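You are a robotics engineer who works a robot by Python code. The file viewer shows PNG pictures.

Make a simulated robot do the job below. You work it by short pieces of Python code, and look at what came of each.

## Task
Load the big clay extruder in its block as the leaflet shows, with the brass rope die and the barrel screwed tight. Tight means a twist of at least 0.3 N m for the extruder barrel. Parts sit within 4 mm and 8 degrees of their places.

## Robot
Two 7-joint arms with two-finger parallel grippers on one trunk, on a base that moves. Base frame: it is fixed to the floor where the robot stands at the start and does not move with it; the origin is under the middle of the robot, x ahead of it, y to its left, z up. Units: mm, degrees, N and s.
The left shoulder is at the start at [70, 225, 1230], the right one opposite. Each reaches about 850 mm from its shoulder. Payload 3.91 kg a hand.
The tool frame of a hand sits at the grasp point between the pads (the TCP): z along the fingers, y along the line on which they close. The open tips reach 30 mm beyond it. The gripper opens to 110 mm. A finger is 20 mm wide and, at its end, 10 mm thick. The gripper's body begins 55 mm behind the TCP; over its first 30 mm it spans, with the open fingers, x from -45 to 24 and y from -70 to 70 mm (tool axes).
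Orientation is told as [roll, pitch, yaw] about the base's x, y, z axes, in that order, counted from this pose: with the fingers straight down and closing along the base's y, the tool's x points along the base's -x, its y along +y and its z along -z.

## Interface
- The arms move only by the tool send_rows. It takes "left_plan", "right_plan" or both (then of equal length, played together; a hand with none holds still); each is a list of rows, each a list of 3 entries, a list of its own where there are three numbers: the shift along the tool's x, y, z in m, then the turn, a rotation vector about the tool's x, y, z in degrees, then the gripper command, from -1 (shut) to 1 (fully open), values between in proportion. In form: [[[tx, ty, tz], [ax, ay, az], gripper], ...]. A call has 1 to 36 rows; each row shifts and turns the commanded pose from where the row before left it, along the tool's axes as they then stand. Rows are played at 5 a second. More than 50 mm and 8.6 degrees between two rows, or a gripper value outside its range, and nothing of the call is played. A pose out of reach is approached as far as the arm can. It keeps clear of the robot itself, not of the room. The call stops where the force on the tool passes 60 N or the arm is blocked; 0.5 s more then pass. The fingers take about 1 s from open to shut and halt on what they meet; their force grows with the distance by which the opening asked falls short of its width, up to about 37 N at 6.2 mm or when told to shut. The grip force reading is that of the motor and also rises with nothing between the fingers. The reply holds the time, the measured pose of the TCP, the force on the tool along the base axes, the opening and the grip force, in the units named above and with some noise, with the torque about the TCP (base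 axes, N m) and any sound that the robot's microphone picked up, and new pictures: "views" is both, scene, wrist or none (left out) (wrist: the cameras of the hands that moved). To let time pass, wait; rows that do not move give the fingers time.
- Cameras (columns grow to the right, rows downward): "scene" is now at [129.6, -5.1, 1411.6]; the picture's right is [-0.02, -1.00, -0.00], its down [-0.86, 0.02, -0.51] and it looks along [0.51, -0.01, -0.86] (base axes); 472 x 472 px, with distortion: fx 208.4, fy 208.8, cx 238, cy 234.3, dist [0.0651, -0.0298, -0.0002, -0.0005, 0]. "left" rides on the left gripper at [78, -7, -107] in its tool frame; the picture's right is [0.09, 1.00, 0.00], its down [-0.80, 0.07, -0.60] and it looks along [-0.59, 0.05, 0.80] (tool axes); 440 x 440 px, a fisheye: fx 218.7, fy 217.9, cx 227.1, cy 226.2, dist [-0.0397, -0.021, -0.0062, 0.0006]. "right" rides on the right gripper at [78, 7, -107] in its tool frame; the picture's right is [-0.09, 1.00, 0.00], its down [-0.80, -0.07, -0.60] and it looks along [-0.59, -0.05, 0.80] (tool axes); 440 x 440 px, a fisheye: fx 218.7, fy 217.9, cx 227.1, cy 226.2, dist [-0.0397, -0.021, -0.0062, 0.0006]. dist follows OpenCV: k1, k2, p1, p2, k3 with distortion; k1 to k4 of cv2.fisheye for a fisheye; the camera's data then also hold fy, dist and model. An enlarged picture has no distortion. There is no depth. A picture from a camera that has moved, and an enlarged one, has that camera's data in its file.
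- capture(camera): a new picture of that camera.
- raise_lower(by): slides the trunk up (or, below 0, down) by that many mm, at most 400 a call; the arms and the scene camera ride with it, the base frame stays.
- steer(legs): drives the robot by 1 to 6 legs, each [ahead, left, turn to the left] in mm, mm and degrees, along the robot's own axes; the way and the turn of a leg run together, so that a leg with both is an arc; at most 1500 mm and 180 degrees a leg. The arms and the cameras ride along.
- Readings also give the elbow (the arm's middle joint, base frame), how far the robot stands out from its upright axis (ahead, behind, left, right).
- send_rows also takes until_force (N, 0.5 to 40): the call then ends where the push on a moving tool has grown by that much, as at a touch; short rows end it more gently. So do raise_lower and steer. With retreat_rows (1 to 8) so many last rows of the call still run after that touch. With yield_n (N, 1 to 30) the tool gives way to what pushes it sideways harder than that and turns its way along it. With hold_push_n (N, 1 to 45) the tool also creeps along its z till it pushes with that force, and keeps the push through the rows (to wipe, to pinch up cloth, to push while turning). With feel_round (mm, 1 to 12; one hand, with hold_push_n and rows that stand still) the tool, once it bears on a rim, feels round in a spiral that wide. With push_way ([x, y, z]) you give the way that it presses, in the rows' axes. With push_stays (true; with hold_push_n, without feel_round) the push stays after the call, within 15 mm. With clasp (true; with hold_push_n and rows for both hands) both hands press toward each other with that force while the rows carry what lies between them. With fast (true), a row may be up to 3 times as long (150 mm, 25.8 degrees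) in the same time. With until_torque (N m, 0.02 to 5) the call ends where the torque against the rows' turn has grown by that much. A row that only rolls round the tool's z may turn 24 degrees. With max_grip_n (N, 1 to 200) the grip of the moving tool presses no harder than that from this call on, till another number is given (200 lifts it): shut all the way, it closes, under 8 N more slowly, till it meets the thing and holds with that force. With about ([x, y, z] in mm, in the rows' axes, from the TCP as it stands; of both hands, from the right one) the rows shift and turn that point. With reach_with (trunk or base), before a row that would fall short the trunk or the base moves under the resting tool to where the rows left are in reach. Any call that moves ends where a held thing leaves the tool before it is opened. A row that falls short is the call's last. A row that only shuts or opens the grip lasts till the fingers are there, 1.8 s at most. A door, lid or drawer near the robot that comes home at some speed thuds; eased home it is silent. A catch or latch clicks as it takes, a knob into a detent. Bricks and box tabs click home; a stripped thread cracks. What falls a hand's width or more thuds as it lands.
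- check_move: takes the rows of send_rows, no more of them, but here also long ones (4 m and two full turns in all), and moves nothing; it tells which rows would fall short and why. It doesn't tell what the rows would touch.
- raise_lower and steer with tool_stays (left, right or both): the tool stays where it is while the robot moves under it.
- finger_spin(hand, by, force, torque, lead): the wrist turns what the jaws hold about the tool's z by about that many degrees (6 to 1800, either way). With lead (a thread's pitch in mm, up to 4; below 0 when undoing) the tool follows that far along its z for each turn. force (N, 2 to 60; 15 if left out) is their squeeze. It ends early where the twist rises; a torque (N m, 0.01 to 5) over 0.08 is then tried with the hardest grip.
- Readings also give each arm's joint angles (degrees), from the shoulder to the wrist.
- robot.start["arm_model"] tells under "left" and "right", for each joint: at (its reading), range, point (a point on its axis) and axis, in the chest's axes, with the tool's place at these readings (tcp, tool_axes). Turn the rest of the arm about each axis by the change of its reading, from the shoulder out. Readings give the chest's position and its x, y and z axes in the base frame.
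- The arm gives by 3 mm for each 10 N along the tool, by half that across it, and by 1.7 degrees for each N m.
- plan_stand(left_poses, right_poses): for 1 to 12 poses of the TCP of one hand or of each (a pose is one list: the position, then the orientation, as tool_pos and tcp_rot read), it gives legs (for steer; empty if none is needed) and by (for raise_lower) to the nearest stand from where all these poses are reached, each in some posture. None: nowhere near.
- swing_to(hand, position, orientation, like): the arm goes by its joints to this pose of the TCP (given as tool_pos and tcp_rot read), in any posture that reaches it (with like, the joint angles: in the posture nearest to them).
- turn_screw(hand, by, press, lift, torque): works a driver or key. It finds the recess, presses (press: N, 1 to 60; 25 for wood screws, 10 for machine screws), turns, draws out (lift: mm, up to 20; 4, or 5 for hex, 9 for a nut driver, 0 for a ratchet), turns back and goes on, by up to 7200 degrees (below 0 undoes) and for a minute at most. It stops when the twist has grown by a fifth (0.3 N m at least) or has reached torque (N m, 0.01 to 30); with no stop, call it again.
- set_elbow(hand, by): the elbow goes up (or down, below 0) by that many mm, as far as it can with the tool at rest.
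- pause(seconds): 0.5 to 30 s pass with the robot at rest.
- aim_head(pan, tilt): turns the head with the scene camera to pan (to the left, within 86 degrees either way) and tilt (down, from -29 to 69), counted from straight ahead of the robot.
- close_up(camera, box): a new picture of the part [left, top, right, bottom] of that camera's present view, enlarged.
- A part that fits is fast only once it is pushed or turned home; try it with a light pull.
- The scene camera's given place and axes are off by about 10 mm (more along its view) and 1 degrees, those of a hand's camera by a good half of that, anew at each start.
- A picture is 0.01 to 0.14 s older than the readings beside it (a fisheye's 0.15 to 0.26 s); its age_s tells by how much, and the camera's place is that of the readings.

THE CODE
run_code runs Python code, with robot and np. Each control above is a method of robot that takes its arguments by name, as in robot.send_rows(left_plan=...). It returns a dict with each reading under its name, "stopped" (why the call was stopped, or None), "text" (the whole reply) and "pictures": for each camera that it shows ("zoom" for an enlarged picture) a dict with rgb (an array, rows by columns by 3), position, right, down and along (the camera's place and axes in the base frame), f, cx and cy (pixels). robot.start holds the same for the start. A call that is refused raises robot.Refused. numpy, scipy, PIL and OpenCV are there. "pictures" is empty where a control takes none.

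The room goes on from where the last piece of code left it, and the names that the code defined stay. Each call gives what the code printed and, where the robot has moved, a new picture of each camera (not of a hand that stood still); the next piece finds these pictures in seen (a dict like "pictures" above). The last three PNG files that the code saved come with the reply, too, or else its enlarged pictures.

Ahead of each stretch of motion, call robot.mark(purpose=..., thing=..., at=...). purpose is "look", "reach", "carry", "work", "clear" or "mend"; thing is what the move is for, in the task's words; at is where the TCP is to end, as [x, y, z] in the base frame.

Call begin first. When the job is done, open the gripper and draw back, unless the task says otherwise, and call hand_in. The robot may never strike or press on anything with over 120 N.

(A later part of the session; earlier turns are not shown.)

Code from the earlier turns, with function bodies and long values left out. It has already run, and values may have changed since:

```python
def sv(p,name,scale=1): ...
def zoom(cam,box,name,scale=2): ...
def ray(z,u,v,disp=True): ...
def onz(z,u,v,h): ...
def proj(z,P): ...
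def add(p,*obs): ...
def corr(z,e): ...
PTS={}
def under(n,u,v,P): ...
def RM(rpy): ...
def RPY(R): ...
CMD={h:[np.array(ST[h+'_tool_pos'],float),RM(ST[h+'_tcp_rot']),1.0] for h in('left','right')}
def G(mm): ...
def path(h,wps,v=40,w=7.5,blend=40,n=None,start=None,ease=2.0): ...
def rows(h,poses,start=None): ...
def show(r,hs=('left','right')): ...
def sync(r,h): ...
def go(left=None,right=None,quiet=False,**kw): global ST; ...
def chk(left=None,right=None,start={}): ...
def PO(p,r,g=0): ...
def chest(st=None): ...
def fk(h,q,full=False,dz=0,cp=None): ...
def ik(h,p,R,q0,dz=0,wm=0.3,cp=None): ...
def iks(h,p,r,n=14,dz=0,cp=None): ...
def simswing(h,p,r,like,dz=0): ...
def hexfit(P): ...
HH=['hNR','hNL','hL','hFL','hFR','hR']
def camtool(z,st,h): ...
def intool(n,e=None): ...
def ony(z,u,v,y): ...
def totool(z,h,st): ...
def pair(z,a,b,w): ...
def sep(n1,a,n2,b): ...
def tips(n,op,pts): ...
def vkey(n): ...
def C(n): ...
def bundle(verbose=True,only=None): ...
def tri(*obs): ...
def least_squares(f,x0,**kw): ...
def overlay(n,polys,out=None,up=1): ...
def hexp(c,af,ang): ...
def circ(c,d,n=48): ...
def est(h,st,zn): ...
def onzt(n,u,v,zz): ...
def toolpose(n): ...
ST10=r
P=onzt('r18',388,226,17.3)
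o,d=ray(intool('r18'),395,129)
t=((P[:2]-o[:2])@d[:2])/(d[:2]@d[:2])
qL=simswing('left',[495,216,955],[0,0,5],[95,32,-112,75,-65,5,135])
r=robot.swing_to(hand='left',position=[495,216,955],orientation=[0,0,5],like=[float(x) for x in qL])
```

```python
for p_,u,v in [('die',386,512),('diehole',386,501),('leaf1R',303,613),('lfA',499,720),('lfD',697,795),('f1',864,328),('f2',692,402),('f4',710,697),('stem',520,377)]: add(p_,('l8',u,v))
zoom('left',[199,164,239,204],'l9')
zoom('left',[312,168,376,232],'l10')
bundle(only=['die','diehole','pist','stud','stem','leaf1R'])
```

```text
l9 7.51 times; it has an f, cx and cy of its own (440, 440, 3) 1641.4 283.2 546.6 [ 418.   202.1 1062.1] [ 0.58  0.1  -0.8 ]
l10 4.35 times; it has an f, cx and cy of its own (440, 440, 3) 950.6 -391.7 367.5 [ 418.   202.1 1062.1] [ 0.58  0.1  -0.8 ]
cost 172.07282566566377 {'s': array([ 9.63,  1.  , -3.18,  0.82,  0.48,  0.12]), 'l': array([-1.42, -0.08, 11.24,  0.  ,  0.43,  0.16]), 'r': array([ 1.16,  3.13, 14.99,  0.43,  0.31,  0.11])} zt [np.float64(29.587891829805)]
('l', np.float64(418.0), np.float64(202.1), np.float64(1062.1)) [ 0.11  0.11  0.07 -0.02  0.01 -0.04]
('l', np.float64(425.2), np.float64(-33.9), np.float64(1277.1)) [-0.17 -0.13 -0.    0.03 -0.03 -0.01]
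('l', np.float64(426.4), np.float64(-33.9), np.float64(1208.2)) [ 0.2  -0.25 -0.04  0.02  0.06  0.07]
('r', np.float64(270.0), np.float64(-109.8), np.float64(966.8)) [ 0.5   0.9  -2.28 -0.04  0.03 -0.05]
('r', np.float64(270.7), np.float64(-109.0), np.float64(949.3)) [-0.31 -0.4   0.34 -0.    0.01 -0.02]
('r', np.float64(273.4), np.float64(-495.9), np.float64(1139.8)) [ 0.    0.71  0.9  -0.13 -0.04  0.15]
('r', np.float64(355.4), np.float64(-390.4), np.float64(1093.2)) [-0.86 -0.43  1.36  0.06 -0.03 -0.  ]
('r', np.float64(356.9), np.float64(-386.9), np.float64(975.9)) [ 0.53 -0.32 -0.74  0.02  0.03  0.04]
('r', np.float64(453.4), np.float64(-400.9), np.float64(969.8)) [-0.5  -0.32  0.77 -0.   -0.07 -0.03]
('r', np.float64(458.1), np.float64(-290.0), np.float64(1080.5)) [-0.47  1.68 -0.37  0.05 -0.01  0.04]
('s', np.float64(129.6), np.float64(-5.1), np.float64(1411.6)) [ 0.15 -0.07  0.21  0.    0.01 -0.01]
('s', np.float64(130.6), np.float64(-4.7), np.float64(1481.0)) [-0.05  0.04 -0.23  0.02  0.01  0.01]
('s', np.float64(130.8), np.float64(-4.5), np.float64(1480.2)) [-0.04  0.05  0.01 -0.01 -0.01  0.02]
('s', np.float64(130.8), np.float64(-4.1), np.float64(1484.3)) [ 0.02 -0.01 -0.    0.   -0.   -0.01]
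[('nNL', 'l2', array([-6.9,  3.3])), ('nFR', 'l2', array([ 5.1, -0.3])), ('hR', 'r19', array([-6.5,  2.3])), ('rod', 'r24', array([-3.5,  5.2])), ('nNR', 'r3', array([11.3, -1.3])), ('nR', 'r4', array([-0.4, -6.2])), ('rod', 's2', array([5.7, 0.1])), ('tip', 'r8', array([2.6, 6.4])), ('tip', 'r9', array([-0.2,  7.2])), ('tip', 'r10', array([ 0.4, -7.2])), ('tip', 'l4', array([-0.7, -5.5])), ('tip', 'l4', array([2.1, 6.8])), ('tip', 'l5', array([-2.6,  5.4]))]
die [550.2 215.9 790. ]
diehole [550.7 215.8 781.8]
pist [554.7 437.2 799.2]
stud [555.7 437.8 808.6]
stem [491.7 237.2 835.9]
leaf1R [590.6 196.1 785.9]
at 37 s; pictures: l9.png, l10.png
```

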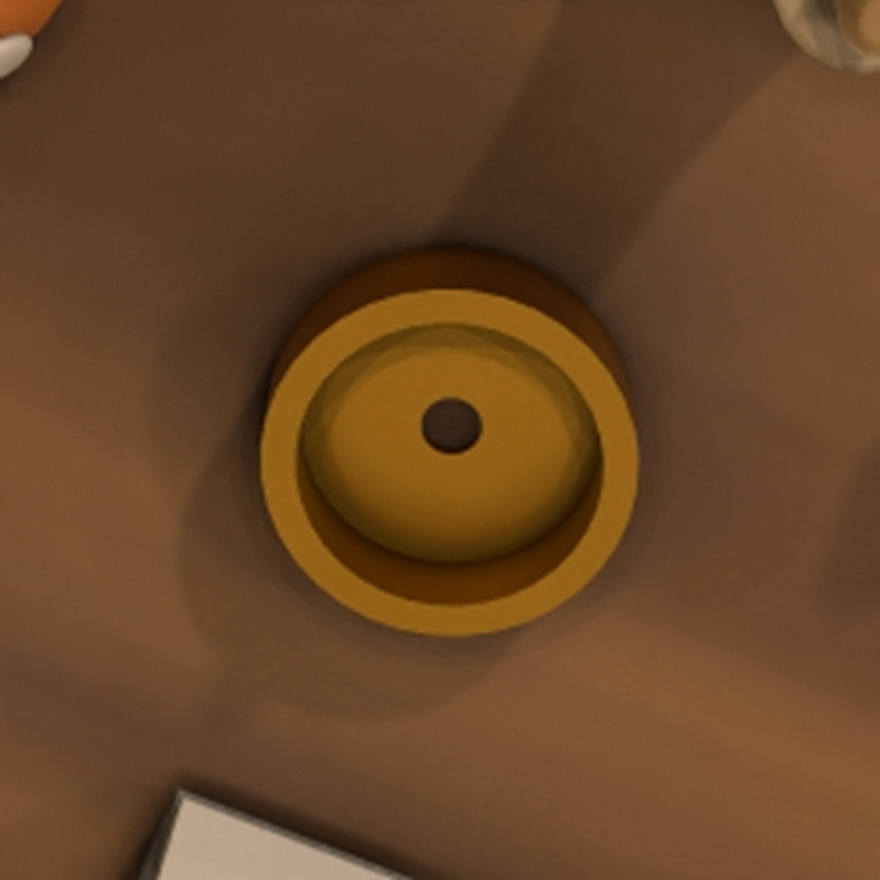

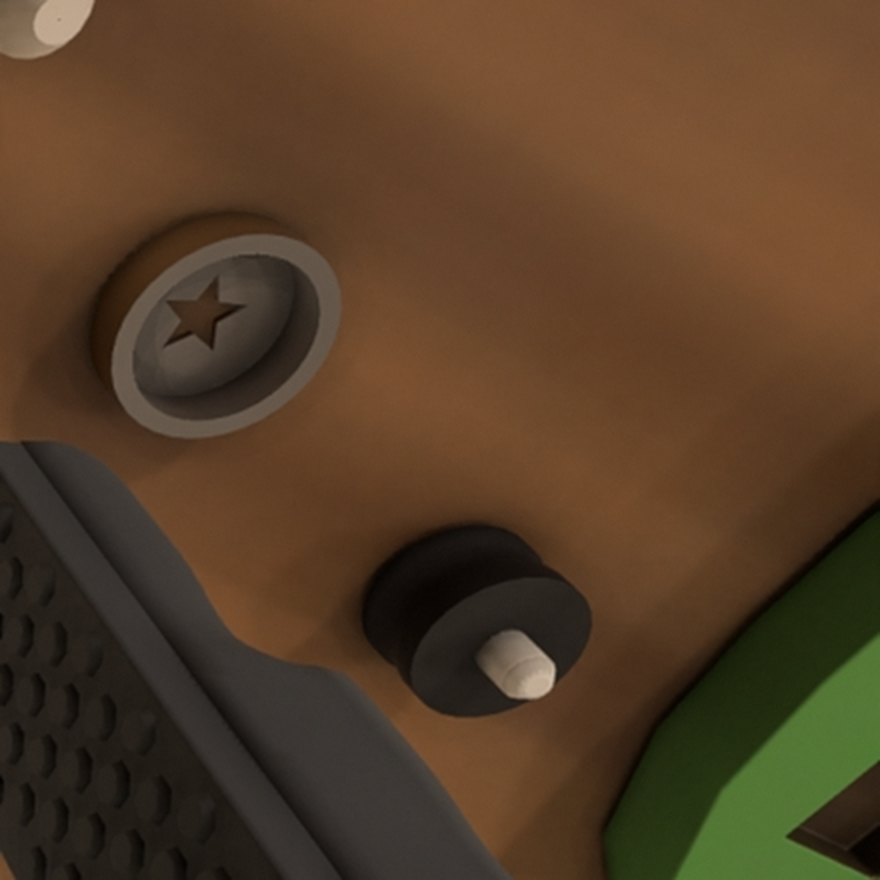

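```python
def circfit(P):
    P=np.array(P); A=np.c_[2*P[:,0],2*P[:,1],np.ones(len(P))]; s=np.linalg.lstsq(A,(P[:,:2]**2).sum(1),rcond=None)[0]
    r_=np.sqrt(s[2]+s[0]**2+s[1]**2); return np.array([s[0],s[1],P[:,2].mean()]).round(2),round(2*r_,2),(np.hypot(P[:,0]-s[0],P[:,1]-s[1])-r_).round(2)
print(circfit([onz(C('l9'),u,v,790) for u,v in[(261,462),(640,462),(450,288),(451,636)]]))
print(under('l9',450,245,onz(C('l9'),450,288,790)))
add('pist',('l10',502,646));add('stud',('l10',537,683));add('star',('l10',227,336))
CMD['left'][0]=np.array([494.9,216.1,955.1]);CMD['left'][1]=RM([0,0,5.1])
r=go(left=path('left',[([545,216,900],[0,0,5],G(60)),([550.2,215.9,845],None,G(48))],v=30,blend=30)); ST12=r
zoom('left',[165,125,290,250],'l11'); print(est('left',r,'l11'))
```

```text
(array([550.63, 216.11, 790.  ]), np.float64(33.06), array([-0., -0.,  0.,  0.]))
[534.34 213.25 780.65]
t 39.8 stopped None
left pos [552.2, 214.0, 844.0] rot [0.1, 0.0, 5.2] F [-0.4, 0.0, 0.4] T [-0.01, -0.01, 0.01] open 52.4 gf 0.0 q [81.3, 28.3, -114.9, 66.8, -60.3, 3.8, 136.2] | cmd [550.2 215.9 845. ] [0. 0. 5.]
left joints allow a turn about the tool's z of: [320.0, -50.0]
l11 3.11 times; it has an f, cx and cy of its own (440, 440, 3) 680.5 218.3 360.4 [475.6 199.7 949.5] [ 0.58  0.11 -0.81]
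(array([552.28, 213.75, 842.24]), array([552.2, 214. , 844. ]), array([0.08, 0.2 , 5.12]), array([0.1, 0. , 5.2]))
at 40 s; pictures: scene, left, l11.png
```

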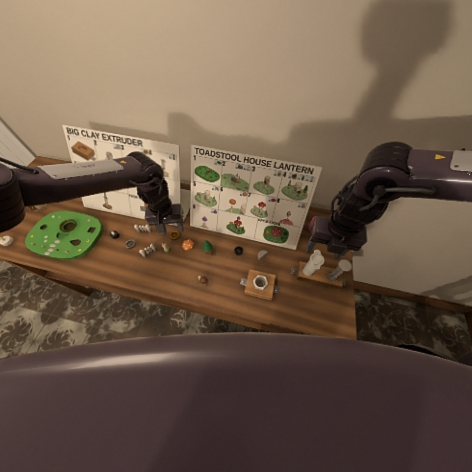

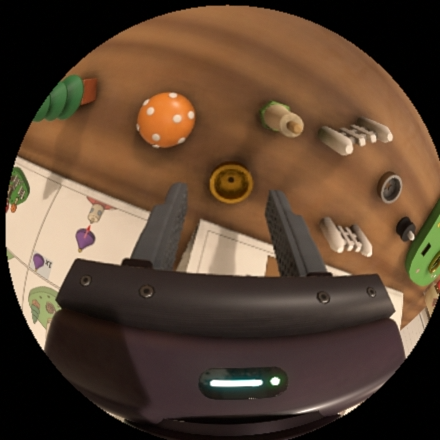

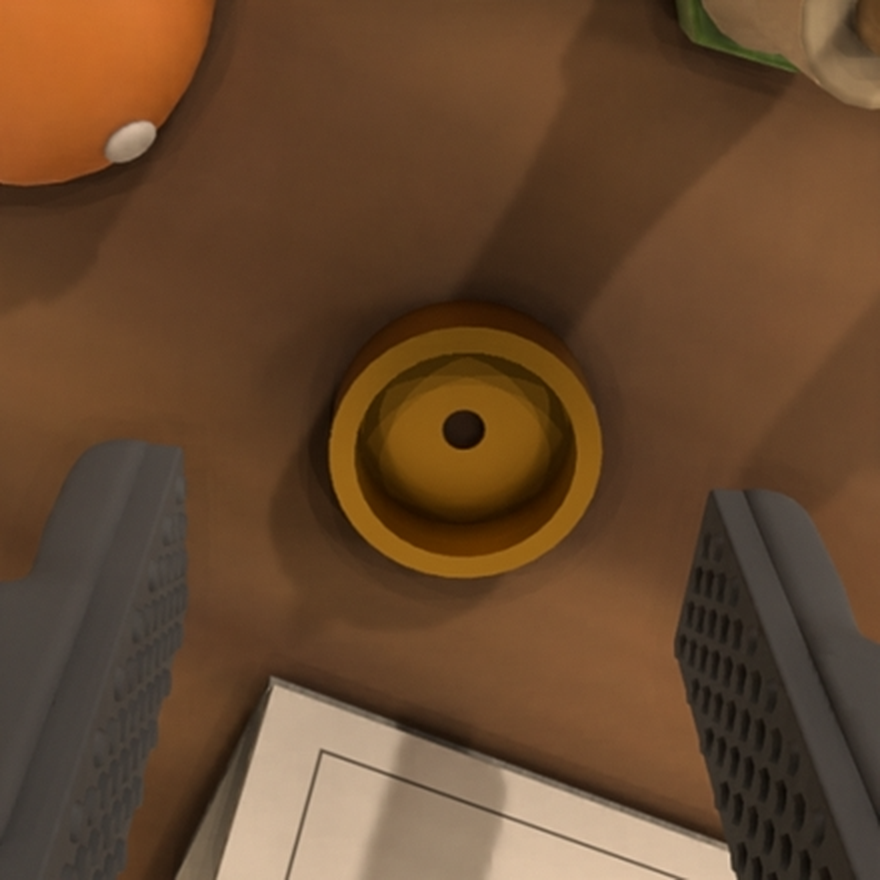

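```python
add('die',('l11',466,453));add('diehole',('l11',463,429));add('leaf1R',('l11',272,679))
tips('l11',52.4,[(181,447,1,-1),(711,490,1,1),(675,646,-1,1)])
bundle(only=['die','diehole','pist','stud'])
tp,tR=toolpose('l11'); print(tp,RPY(tR))
for zz in (789,790,791): print(circfit([onz(C('l11'),u,v,zz) for u,v in[(329,452),(603,452),(466,327),(466,578)]]))
print(under('l11',466,300,onz(C('l11'),466,327,790)))
```

```text
cost 177.9629721337687 {'s': array([10.25,  0.7 , -3.58,  0.8 ,  0.42,  0.14]), 'l': array([-1.54, -0.3 , 11.24, -0.05,  0.46,  0.18]), 'r': array([ 1.19,  3.13, 15.  ,  0.43,  0.3 ,  0.11])} zt [np.float64(29.57582482149608)]
('l', np.float64(418.0), np.float64(202.1), np.float64(1062.1)) [ 0.46  0.22  0.48 -0.03  0.03 -0.07]
('l', np.float64(425.2), np.float64(-33.9), np.float64(1277.1)) [-0.15 -0.1   0.01  0.02 -0.03 -0.01]
('l', np.float64(426.4), np.float64(-33.9), np.float64(1208.2)) [ 0.11 -0.05 -0.27  0.03  0.06  0.08]
('l', np.float64(475.6), np.float64(199.7), np.float64(949.5)) [-0.38 -0.23 -0.35  0.01 -0.03 -0.01]
('r', np.float64(270.0), np.float64(-109.8), np.float64(966.8)) [ 0.55  0.89 -2.22 -0.04  0.03 -0.05]
('r', np.float64(270.7), np.float64(-109.0), np.float64(949.3)) [-0.27 -0.42  0.4  -0.    0.01 -0.02]
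('r', np.float64(273.4), np.float64(-495.9), np.float64(1139.8)) [ 0.01  0.69  0.89 -0.13 -0.04  0.15]
('r', np.float64(355.4), np.float64(-390.4), np.float64(1093.2)) [-0.85 -0.45  1.4   0.06 -0.03 -0.  ]
('r', np.float64(356.9), np.float64(-386.9), np.float64(975.9)) [ 0.54 -0.35 -0.68  0.02  0.03  0.04]
('r', np.float64(453.4), np.float64(-400.9), np.float64(969.8)) [-0.51 -0.33  0.82 -0.   -0.07 -0.03]
('r', np.float64(458.1), np.float64(-290.0), np.float64(1080.5)) [-0.47  1.64 -0.33  0.05 -0.02  0.04]
('s', np.float64(129.6), np.float64(-5.1), np.float64(1411.6)) [ 0.14 -0.07  0.18  0.    0.   -0.01]
('s', np.float64(130.6), np.float64(-4.7), np.float64(1481.0)) [-0.04  0.04 -0.21  0.02  0.02  0.01]
('s', np.float64(130.8), np.float64(-4.5), np.float64(1480.2)) [-0.04  0.05  0.01 -0.01 -0.01  0.01]
('s', np.float64(130.8), np.float64(-4.1), np.float64(1484.3)) [ 0.03 -0.02  0.    0.    0.   -0.01]
[('nNL', 'l2', array([-6.9,  3.4])), ('nFR', 'l2', array([ 5.1, -0.3])), ('hR', 'r19', array([-6.5,  2.3])), ('rod', 'r24', array([-3.4,  5.3])), ('nNR', 'r3', array([11.3, -1.3])), ('nR', 'r4', array([-0.4, -6.2])), ('rod', 's2', array([5.4, 0.2])), ('tip', 'r8', array([2.5, 6.5])), ('tip', 'r9', array([-0.1,  7.2])), ('tip', 'r10', array([ 0.4, -7.2])), ('tip', 'l4', array([2.5, 8.8])), ('tip', 'l5', array([-2. ,  6.7]))]
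die [550.6 216.4 789.7]
diehole [551.3 216.4 781.4]
pist [555.3 437.9 799.5]
stud [556.2 439.  808.4]
[551.96 213.24 842.37] [0.05 0.2  5.11]
(array([551.9 , 216.69, 789.  ]), np.float64(33.02), array([ 0.05,  0.05, -0.05, -0.04]))
(array([551.44, 216.57, 790.  ]), np.float64(32.8), array([ 0.05,  0.05, -0.05, -0.04]))
(array([550.97, 216.45, 791.  ]), np.float64(32.58), array([ 0.04,  0.04, -0.05, -0.04]))
[535.32 213.67 781.16]
at 40 s; pictures: none, as the robot has not moved
```

```python
def qgrip(p,g0):
    out=[];cur=g0;gf=p[-1][2]
    for q,Q,g in p:
        if abs(g-cur)*55>=4 and (abs(gf-g)*55>=4 or g==gf): cur=g
        elif abs(gf-g)*55<4 and abs(g-cur)*55>=2: cur=gf
        out.append((q,Q,cur))
    out[-1]=(out[-1][0],out[-1][1],gf); return out
CMD['left'][0]=np.array([551.5,214.2,843.6]);CMD['left'][1]=RM([0.05,0.1,5.1])
p=path('left',[([551.4,216.6,828],[0,0,5],None),([551.4,216.6,814],None,None)],v=12,blend=6)
p=[(a,b,G(43)) for a,b,_ in p]
r=go(left=p); ST13=r
zoom('left',[165,135,290,260],'l12'); print(est('left',r,'l12'))
```

```text
t 41.3 stopped None
left pos [550.9, 216.5, 813.3] rot [0.1, -0.1, 4.6] F [0.1, -0.3, -0.5] T [-0.01, 0.0, 0.02] open 42.5 gf 0.1 q [77.7, 26.9, -115.4, 62.8, -57.2, 3.3, 134.2] | cmd [551.4 216.6 814. ] [0. 0. 5.]
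left joints allow a turn about the tool's z of: [320.0, -50.0]
l12 3.17 times; it has an f, cx and cy of its own (440, 440, 3) 693.1 218.2 325.2 [473.  204.8 920.7] [ 0.59  0.1  -0.8 ]
(array([550.43, 218.21, 813.9 ]), array([550.9, 216.5, 813.3]), array([ 0.06, -0.14,  4.64]), array([ 0.1, -0.1,  4.6]))
at 41 s; pictures: scene, left, l12.png
```

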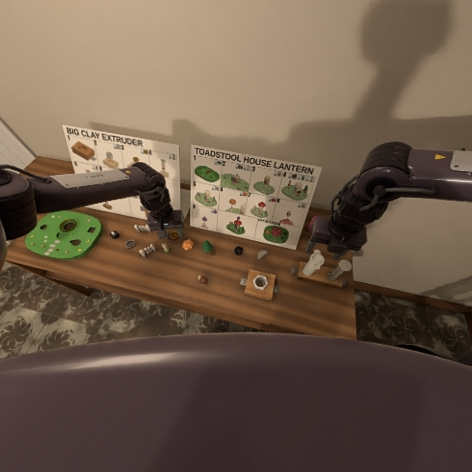

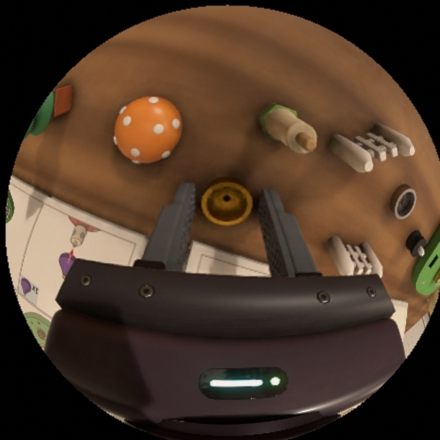

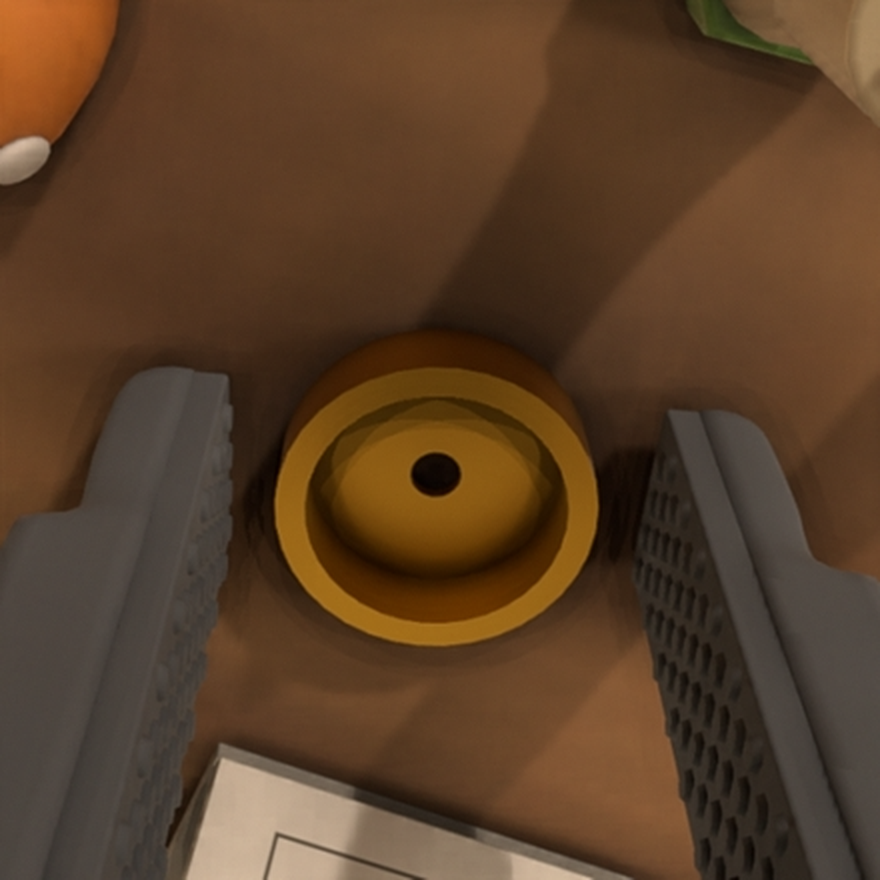

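```python
pts=[(275,507),(599,507),(437,367),(438,646)]
for zz in(22,23.5,25): print(circfit([onzt('l12',u,v,zz) for u,v in pts]))
p0,Rt,_=CMD['left']
r=go(left=[(p0,Rt,-1.0),(p0,Rt,-1.0)],max_grip_n=6); ST14=r
z=zoom('left',[165,135,290,260],'l13')
```

```text
(array([-0.07, -0.4 , 22.  ]), np.float64(32.38), array([ 0.02,  0.02, -0.02, -0.02]))
(array([-0.96, -0.3 , 23.5 ]), np.float64(32.79), array([ 0.02,  0.02, -0.02, -0.02]))
(array([-1.86, -0.21, 25.  ]), np.float64(33.19), array([ 0.02,  0.02, -0.02, -0.02]))
t 43.5 stopped None
left pos [551.3, 216.7, 813.2] rot [0.2, 0.2, 4.5] F [0.1, -0.8, -0.2] T [0.01, 0.02, 0.02] open 32.4 gf 6.4 q [77.7, 26.5, -115.4, 62.3, -57.5, 3.6, 134.0] | cmd [551.4 216.6 814. ] [0. 0. 5.]
left joints allow a turn about the tool's z of: [320.0, -50.0]
l13 3.17 times; it has an f, cx and cy of its own (440, 440, 3) 693.1 218.2 325.2 [473.2 205.2 920.2] [ 0.59  0.1  -0.8 ]
at 44 s; pictures: scene, left, l13.png
```

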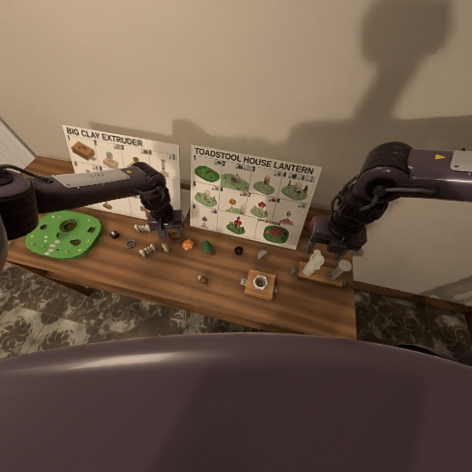

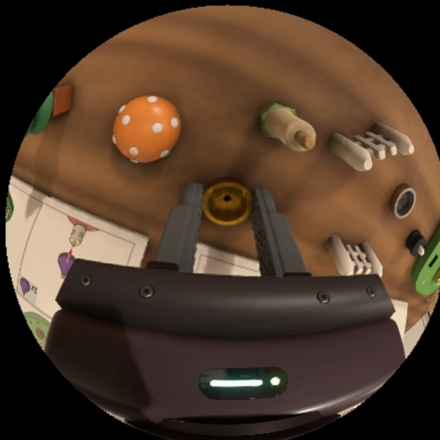

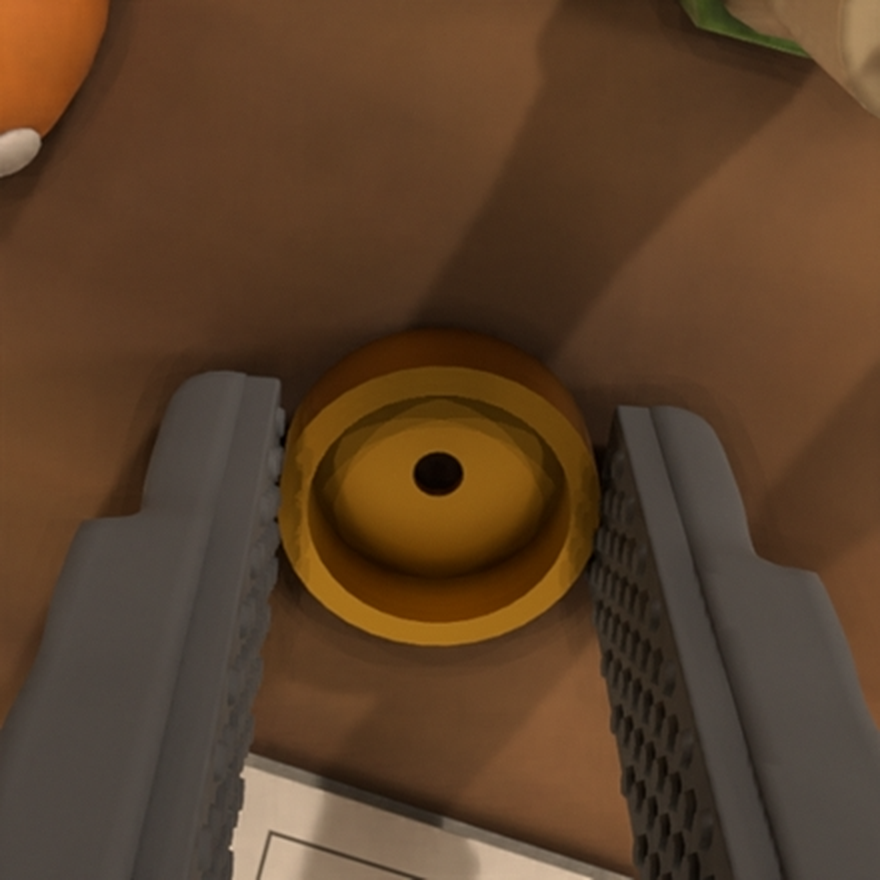

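```python
CMD['left'][0]=np.array([551.0,217.2,813.5]);CMD['left'][1]=RM([0.1,0.1,4.7])
p=path('left',[([549,215,875],None,None),([505,150,925],[0,0,-8],None),([365,-70,915],[0,0,-42],None),([346.8,-95.2,880],[0,0,-45],None),([346.8,-95.2,868],None,None)],v=38,blend=35,ease=3)
print(len(p)); 
c=robot.check_move(left_plan=rows('left',p)); print(c['text'])
if 'every row' in c['text']:
    robot.mark(purpose="carry",thing="brass rope die",at=[347,-95,851])
    r=go(left=p); ST15=r
    zoom('left',[150,95,305,250],'l14'); print(est('left',r,'l14'))
```

```text
16
every row is in reach
t 47.1 stopped None
left pos [344.6, -97.5, 869.4] rot [-0.2, -0.1, -44.7] F [0.0, 0.0, -0.1] T [-0.01, 0.01, -0.02] open 32.4 gf 6.3 q [81.1, -7.3, -113.1, 85.9, -67.2, -7.4, 138.8] | cmd [346.8 -95.2 868. ] [  0.   0. -45.]
left joints allow a turn about the tool's z of: [130.0, -40.0]
l14 2.27 times; it has an f, cx and cy of its own (440, 440, 3) 497.0 218.6 378.4 [283.7 -46.4 974.7] [ 0.46 -0.38 -0.8 ]
(array([344. , -96.8, 867.9]), array([344.6, -97.5, 869.4]), array([ -0.19,  -0.17, -44.74]), array([ -0.2,  -0.1, -44.7]))
at 47 s; pictures: scene, left, l14.png
```

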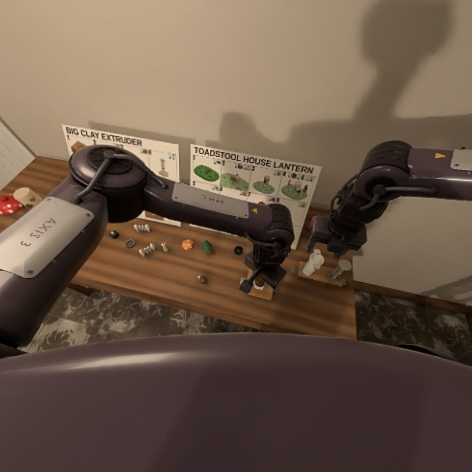

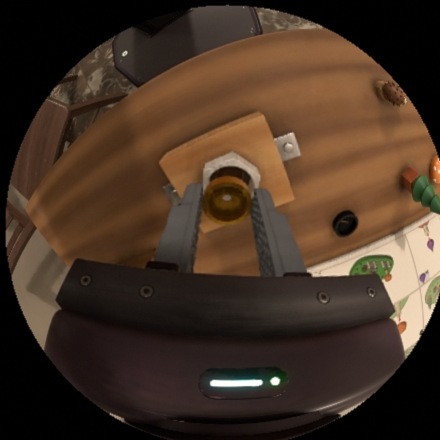

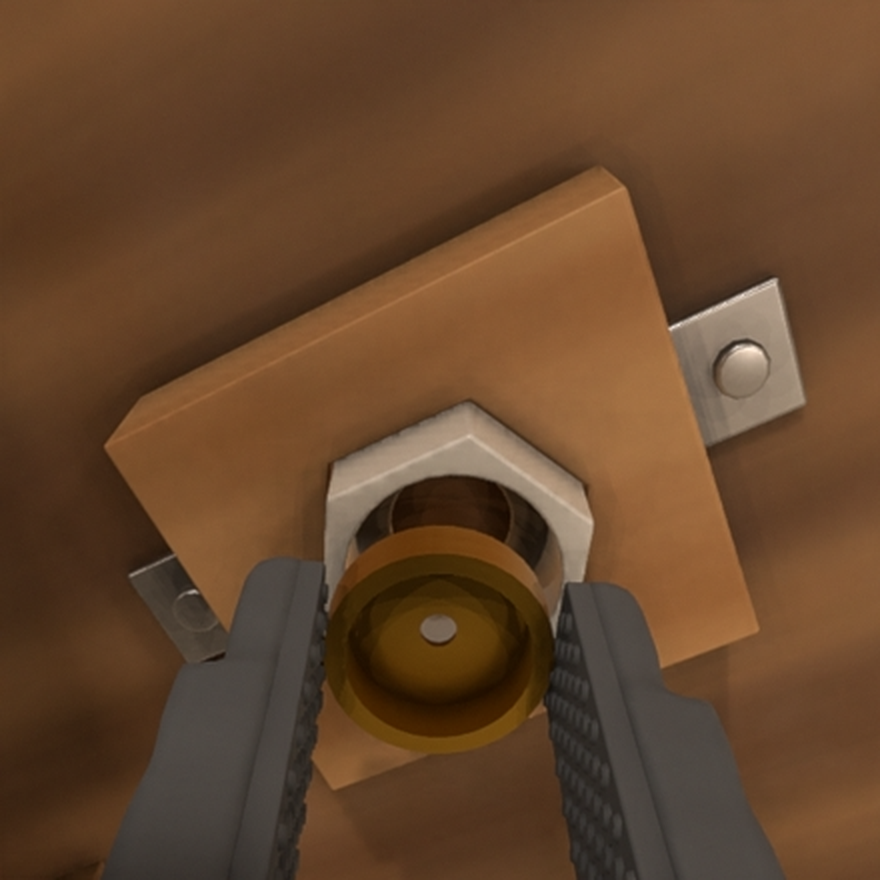

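```python
for p_,u,v in [('bNR',104,445),('bNL',627,189),('bFL',760,630),('bFR',335,790),('mNL',471,435),('mL',594,525),('mNR',327,500)]: add(p_,('l14',u,v))
add('mNR',('s14',517,558))
bundle(only=['mNL','mL','mNR','mFL','mFR'])
tp,tR=toolpose('l14'); print('tool',tp,RPY(tR),hexfit([PTS[n] for n in HH]))
cdie=circfit([onzt('l14',u,v,24.2) for u,v in[(327,653),(553,653),(440,553),(440,753)]]); print(cdie, tp+tR@(cdie[0]+[0,0,10]))
print(circfit([onz(C('l14'),u,v,819.7) for u,v in[(455,475),(346,560),(565,570),(375,507),(540,513)]]))
a=[onz(C('l14'),u,v,819.7) for u,v in[(327,500),(471,435),(594,525)]]; print('centre from corners',a[0]+a[2]-a[1])
```

```text
cost 182.91493315426342 {'s': array([10.43,  0.91, -3.61,  0.82,  0.41,  0.15]), 'l': array([-1.59, -0.39, 11.14, -0.09,  0.48,  0.17]), 'r': array([ 1.23,  3.13, 15.06,  0.43,  0.29,  0.11])} zt [np.float64(29.559187078749193)]
('l', np.float64(283.7), np.float64(-46.4), np.float64(974.7)) [ 0.07  0.71 -0.5  -0.05  0.03 -0.03]
('l', np.float64(418.0), np.float64(202.1), np.float64(1062.1)) [ 0.5   0.2   0.51 -0.02  0.03 -0.06]
('l', np.float64(425.2), np.float64(-33.9), np.float64(1277.1)) [-0.16 -0.14  0.    0.03 -0.03 -0.01]
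('l', np.float64(426.4), np.float64(-33.9), np.float64(1208.2)) [ 0.16 -0.14 -0.25  0.04  0.04  0.1 ]
('l', np.float64(475.6), np.float64(199.7), np.float64(949.5)) [-0.33 -0.18 -0.33  0.01 -0.03 -0.01]
('r', np.float64(270.0), np.float64(-109.8), np.float64(966.8)) [ 0.6   0.76 -2.02 -0.03  0.03 -0.04]
('r', np.float64(270.7), np.float64(-109.0), np.float64(949.3)) [-0.22 -0.54  0.58  0.01  0.01 -0.01]
('r', np.float64(273.4), np.float64(-495.9), np.float64(1139.8)) [-0.01  0.64  0.9  -0.13 -0.04  0.15]
('r', np.float64(355.4), np.float64(-390.4), np.float64(1093.2)) [-0.86 -0.52  1.47  0.06 -0.03 -0.01]
('r', np.float64(356.9), np.float64(-386.9), np.float64(975.9)) [ 0.51 -0.45 -0.58  0.02  0.03  0.04]
('r', np.float64(453.4), np.float64(-400.9), np.float64(969.8)) [-0.57 -0.37  0.92 -0.   -0.07 -0.04]
('r', np.float64(458.1), np.float64(-290.0), np.float64(1080.5)) [-0.47  1.53 -0.2   0.06 -0.01  0.04]
('s', np.float64(129.6), np.float64(-5.1), np.float64(1411.6)) [ 0.11 -0.05  0.16  0.   -0.   -0.01]
('s', np.float64(130.6), np.float64(-4.7), np.float64(1481.0)) [-0.06  0.04 -0.21  0.02  0.01  0.01]
('s', np.float64(130.8), np.float64(-4.5), np.float64(1480.2)) [-0.05  0.06  0.01 -0.01 -0.01  0.01]
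('s', np.float64(130.8), np.float64(-4.1), np.float64(1484.3)) [ 0.08 -0.04  0.03  0.01  0.01 -0.01]
[('nNL', 'l2', array([-6.9,  3.3])), ('nFR', 'l2', array([ 5.1, -0.3])), ('hR', 'r19', array([-6.5,  2.3])), ('rod', 'r24', array([-3.5,  5.5])), ('nNR', 'r3', array([11.3, -1.3])), ('nR', 'r4', array([-0.4, -6.2])), ('rod', 's2', array([ 5.2, -0. ])), ('tip', 'r8', array([2.1, 6.7])), ('tip', 'r9', array([0.4, 7.4])), ('tip', 'r10', array([ 0.5, -7. ])), ('tip', 'l4', array([2.8, 8.2])), ('tip', 'l5', array([-2.7,  6.5]))]
mNL [329.8 -79.  820.3]
mL [353.2 -72.9 820.4]
mNR [ 323.2 -101.7  822.1]
mFL [370.  -89.5 820.4]
mFR [ 363.9 -113.1  821.1]
tool [344.37 -96.92 868.8 ] [ -0.18  -0.22 -44.7 ] (array([347.2, -96.2, 805.3]), 'AF', np.float64(43.5), 'corner ang', np.float64(14.6))
(array([-1.27,  0.05, 24.2 ]), np.float64(32.53), array([-0.2 , -0.2 ,  0.21,  0.18])) [345.33 -97.94 834.6 ]
(array([347.19, -96.19, 819.7 ]), np.float64(35.8), array([ 0.08, -0.04,  0.08,  0.01, -0.14]))
centre from corners [347.2  -96.46 819.7 ]
at 47 s; pictures: none, as the robot has not moved
```

```python
CMD['left'][0]=np.array([344.4,-96.9,868.8]);CMD['left'][1]=RM([-0.18,-0.2,-44.7])
Rt=RM([0,0,-44.7])
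p=[(np.array([346.3,-95.3,z]),Rt,-1.0) for z in (865,861,858,856,854,852,850.5,849,847.5)]
r=go(left=p,until_force=2.5); ST16=r
zoom('left',[165,135,290,260],'l15'); print(est('left',r,'l15'))
```

```text
t 49.2 stopped stopped in row 8 (left hand): the force on the tool changed by as much as was asked; the commanded pose now lies on the row's line, as far along as the tool got
left pos [347.5, -94.9, 851.7] rot [0.1, 0.4, -44.7] F [0.8, 0.3, -0.4] T [0.0, 0.02, -0.03] open 32.4 gf 6.0 q [79.3, -7.9, -114.7, 83.1, -66.0, -7.9, 137.0] | cmd [347.5 -94.9 851.7] [  0.1   0.4 -44.7]
left joints allow a turn about the tool's z of: [120.0, -40.0]
stopped in row 8 (left hand): the force on the tool changed by as much as was asked; the commanded pose now lies on the row's line, as far along as the tool got
l15 3.17 times; it has an f, cx and cy of its own (440, 440, 3) 693.1 218.2 325.2 [289.  -46.6 958.6] [ 0.46 -0.38 -0.81]
(array([349.1 , -96.02, 851.23]), array([347.5, -94.9, 851.7]), array([  0.15,   0.28, -44.8 ]), array([  0.1,   0.4, -44.7]))
at 49 s; pictures: scene, left, l15.png
```

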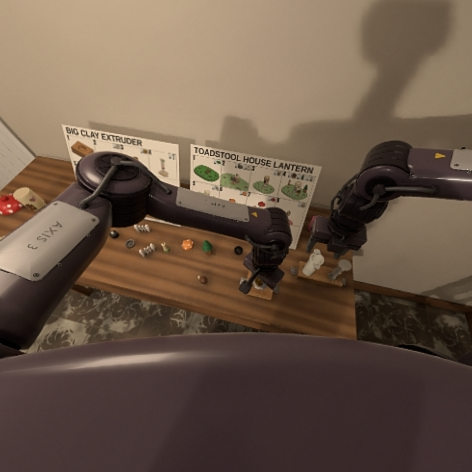

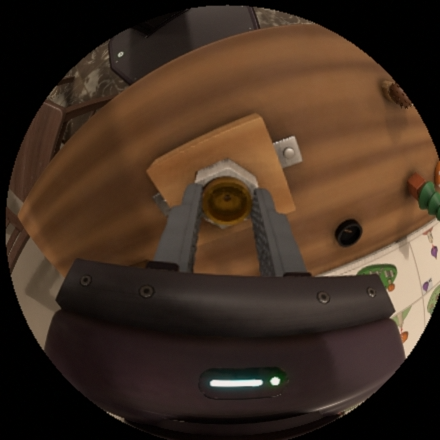

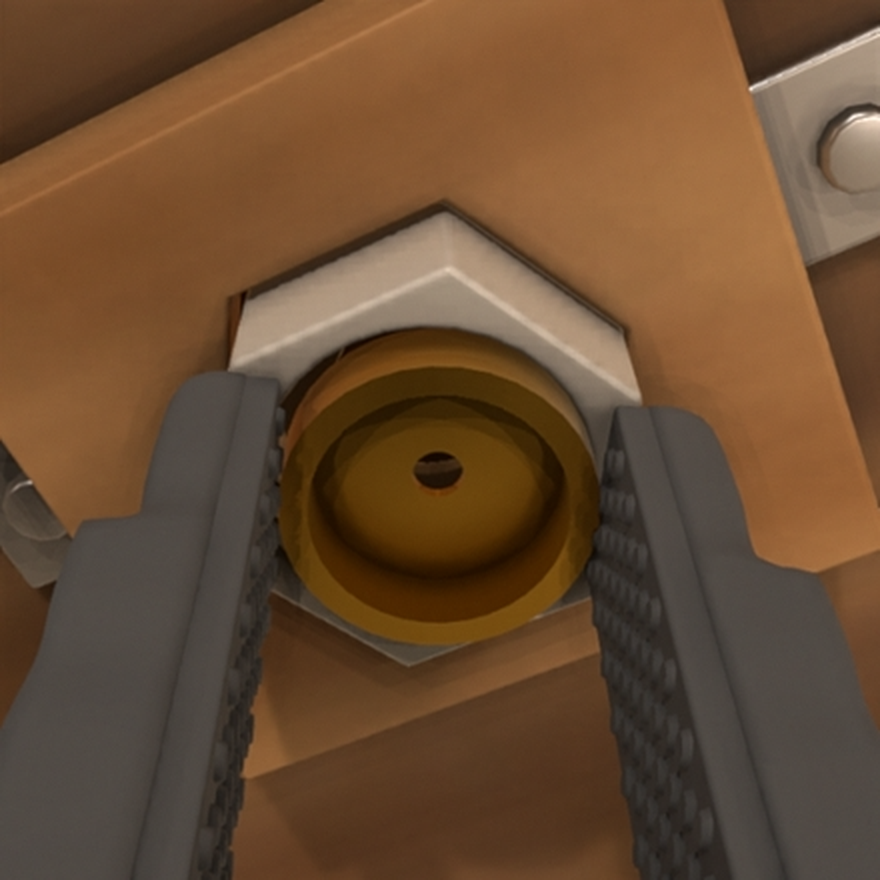

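```python
for zz in(30,31,32):
    a=[onzt('l15',u,v,zz) for u,v in[(228,370),(450,267),(641,405),(410,666)]]; print(zz,(a[1]+a[3])/2,np.linalg.norm(a[0]-a[2]),np.linalg.norm(a[1]-a[3]))
cn=(a[1]+a[3])/2
p0,Rt,_=CMD['left']
p1=p0+Rt@np.array([0.3,-1.2,0.6])
r=go(left=[(p1,Rt,-1.0),(p1,Rt,-1.0),(p1,Rt,-1.0)]); 
z=zoom('left',[165,135,290,260],'l16')
```

```text
30 [-1.26 -1.18 30.  ] 41.752485646028916 47.88146332437455
31 [-1.83 -1.13 31.  ] 42.07917005189327 48.25610275376449
32 [-2.4  -1.07 32.  ] 42.40585445775765 48.63074218315443
t 49.9 stopped None
left pos [347.3, -95.0, 851.5] rot [0.1, 0.3, -44.7] F [-0.3, 0.5, 2.3] T [-0.04, -0.02, -0.01] open 32.4 gf 5.8 q [79.3, -7.9, -114.7, 83.1, -65.9, -7.9, 136.9] | cmd [346.4 -95.5 851.1] [  0.1   0.4 -44.7]
left joints allow a turn about the tool's z of: [120.0, -40.0]
l16 3.17 times; it has an f, cx and cy of its own (440, 440, 3) 693.1 218.2 325.2 [288.9 -46.6 958.3] [ 0.46 -0.38 -0.81]
at 50 s; pictures: scene, l16.png
```

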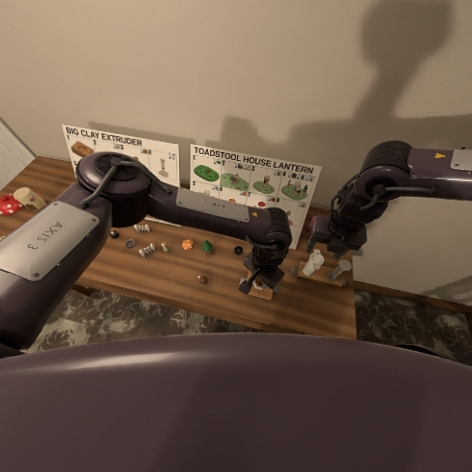

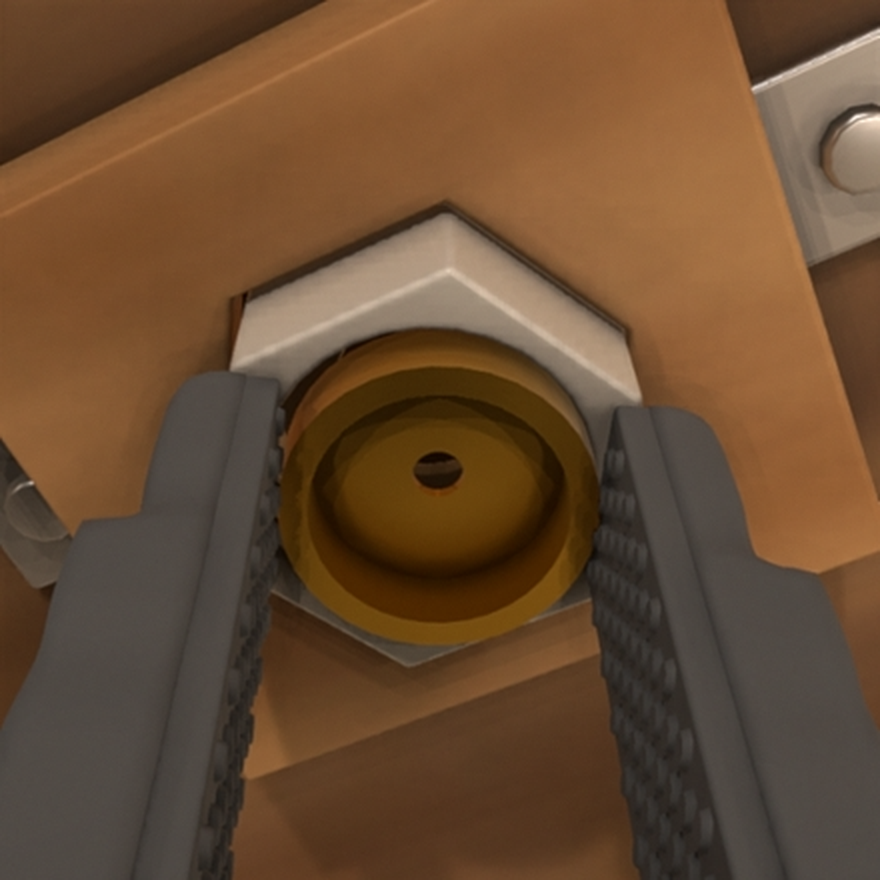

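```python
robot.mark(purpose="clear",thing="brass rope die",at=[347,-95,870])
p0,Rt,_=CMD['left']; p1=p0+[0,0,0.8]
r=go(left=[(p1,Rt,G(44)),(p1,Rt,G(44)),(p1,Rt,G(44))]); ST17=r
z=zoom('left',[165,125,290,250],'l17')
```

```text
t 51.1 stopped None
left pos [346.3, -95.4, 851.7] rot [0.5, -0.1, -44.7] F [-0.3, -0.3, 0.6] T [0.01, 0.0, -0.01] open 44.1 gf 0.1 q [79.3, -8.0, -114.7, 83.4, -66.0, -8.5, 137.4] | cmd [346.4 -95.5 851.9] [  0.1   0.4 -44.7]
left joints allow a turn about the tool's z of: [120.0, -40.0]
l17 3.11 times; it has an f, cx and cy of its own (440, 440, 3) 680.5 218.3 360.4 [285.9 -47.  957.6] [ 0.46 -0.37 -0.8 ]
at 51 s; pictures: scene, left, l17.png
```

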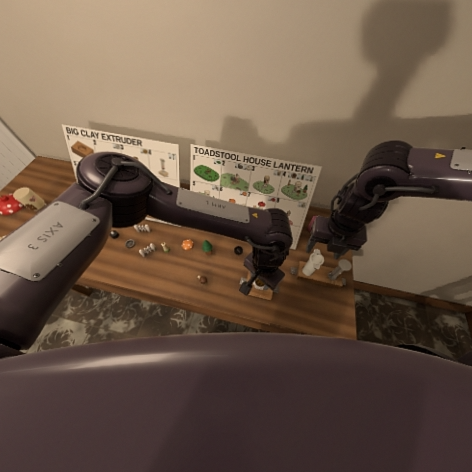

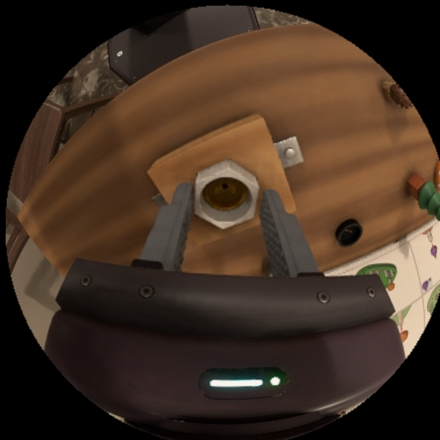

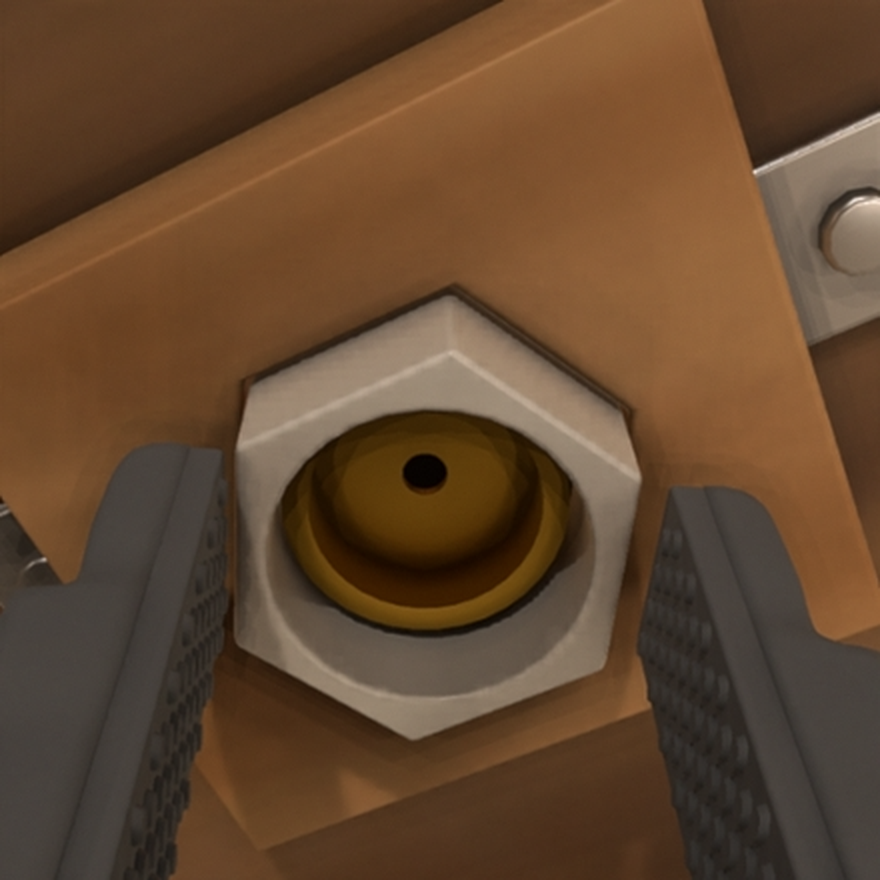

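```python
for zz in(42,44,46): print(circfit([onzt('l17',u,v,zz) for u,v in[(284,518),(570,505),(430,630),(330,598),(525,592)]]))
print(hexfit([onzt('l17',u,v,31.5) for u,v in[(236,448),(452,351),(641,482),(605,667),(414,741),(234,642)]]))
cz=C('r22')
print('flange',circfit([onz(cz,u,v,902) for u,v in[(301,425),(581,425),(335,503),(550,500),(322,350),(552,343)]]))
print('bore',circfit([onz(cz,u,v,903.2) for u,v in[(338,430),(541,425),(440,332),(442,527)]]))
a,b=onz(cz,414,179,904),onz(cz,466,629,904); print(a,b,np.degrees(np.arctan2(*(a-b)[1::-1])),(a+b)/2)
print('stand hole',circfit([onz(cz,u,v,810) for u,v in[(440,160),(535,250),(373,195),(505,185)]]))
print(toolpose('r22')[0],ST17['right_tool_pos'],ST17['right_tcp_rot'],CMD['right'][0])
```

```text
(array([-1.54, -1.43, 42.  ]), np.float64(32.86), array([-0.09,  0.11,  0.05,  0.11, -0.18]))
(array([-2.59, -1.34, 44.  ]), np.float64(33.33), array([-0.09,  0.11,  0.05,  0.11, -0.18]))
(array([-3.63, -1.24, 46.  ]), np.float64(33.8), array([-0.09,  0.11,  0.05,  0.11, -0.18]))
(array([-2.8, -0.8, 31.5]), 'AF', np.float64(42.0), 'corner ang', np.float64(-0.1))
flange (array([ 384.92, -261.52,  902.  ]), np.float64(40.85), array([ 0.22,  0.33, -0.17, -0.11, -0.04, -0.25]))
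bore (array([ 384.49, -261.18,  903.2 ]), np.float64(29.88), array([ 0.02,  0.02, -0.02, -0.02]))
[ 418.02 -270.83  904.  ] [ 352.48 -253.18  904.  ] -15.073404721573096 [ 385.25 -262.01  904.  ]
stand hole (array([ 385.48, -262.12,  810.  ]), np.float64(38.38), array([ 0.01,  0.  , -0.  , -0.01]))
[ 383.98 -260.87  974.73] [384.1, -262.8, 975.0] [0.0, -0.3, 163.9] [ 385. -262.  975.]
at 51 s; pictures: none, as the robot has not moved
```

```python
robot.mark(purpose="reach",thing="extruder barrel",at=[385,-262,912])
pl=path('left',[([348,-92,905],[0,0,-44],None),([440,135,960],[0,0,-8],None)],v=38,blend=40,ease=2.5)
CMD['right'][0]=np.array([384.5,-261.9,974.9]);CMD['right'][1]=RM([0,-0.25,163.9])
pr=path('right',[([384.8,-261.5,945],[0,0,165],None),([384.8,-261.5,912],None,None)],v=14,blend=6,n=len(pl))
pr=[(a,b,G(56)) for a,b,_ in pr]
print(len(pl))
r=go(left=pl,right=pr); ST18=r
zoom('right',[160,150,290,280],'r25'); print(est('right',r,'r25'))
```

```text
11
t 53.8 stopped None
left pos [441.4, 136.9, 958.2] rot [-0.4, -0.4, -8.5] F [0.0, -0.5, -0.2] T [-0.03, 0.0, -0.04] open 44.1 gf 0.1 q [92.3, 37.1, -107.0, 105.9, -73.8, -2.8, 149.7] | cmd [440. 135. 960.] [ 0.  0. -8.]
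right pos [386.2, -260.9, 912.4] rot [0.2, -0.1, 164.8] F [0.5, -0.1, 0.5] T [0.04, -0.01, -0.04] open 55.4 gf 0.1 q [97.8, 58.2, -124.8, 115.9, -62.8, -8.3, -20.3] | cmd [ 384.8 -261.5  912. ] [  0.   0. 165.]
left joints allow a turn about the tool's z of: [330.0, -20.0]
right joints allow a turn about the tool's z of: [190.0, -150.0]
r25 3.11 times; it has an f, cx and cy of its own (440, 440, 3) 679.8 227.4 260.5 [ 458.9 -286.8 1018.6] [-0.56  0.2  -0.8 ]
(array([ 385.3 , -260.3 ,  911.54]), array([ 386.2, -260.9,  912.4]), array([  0.34,   0.02, 164.86]), array([  0.2,  -0.1, 164.8]))
at 54 s; pictures: scene, right, left, r25.png
```

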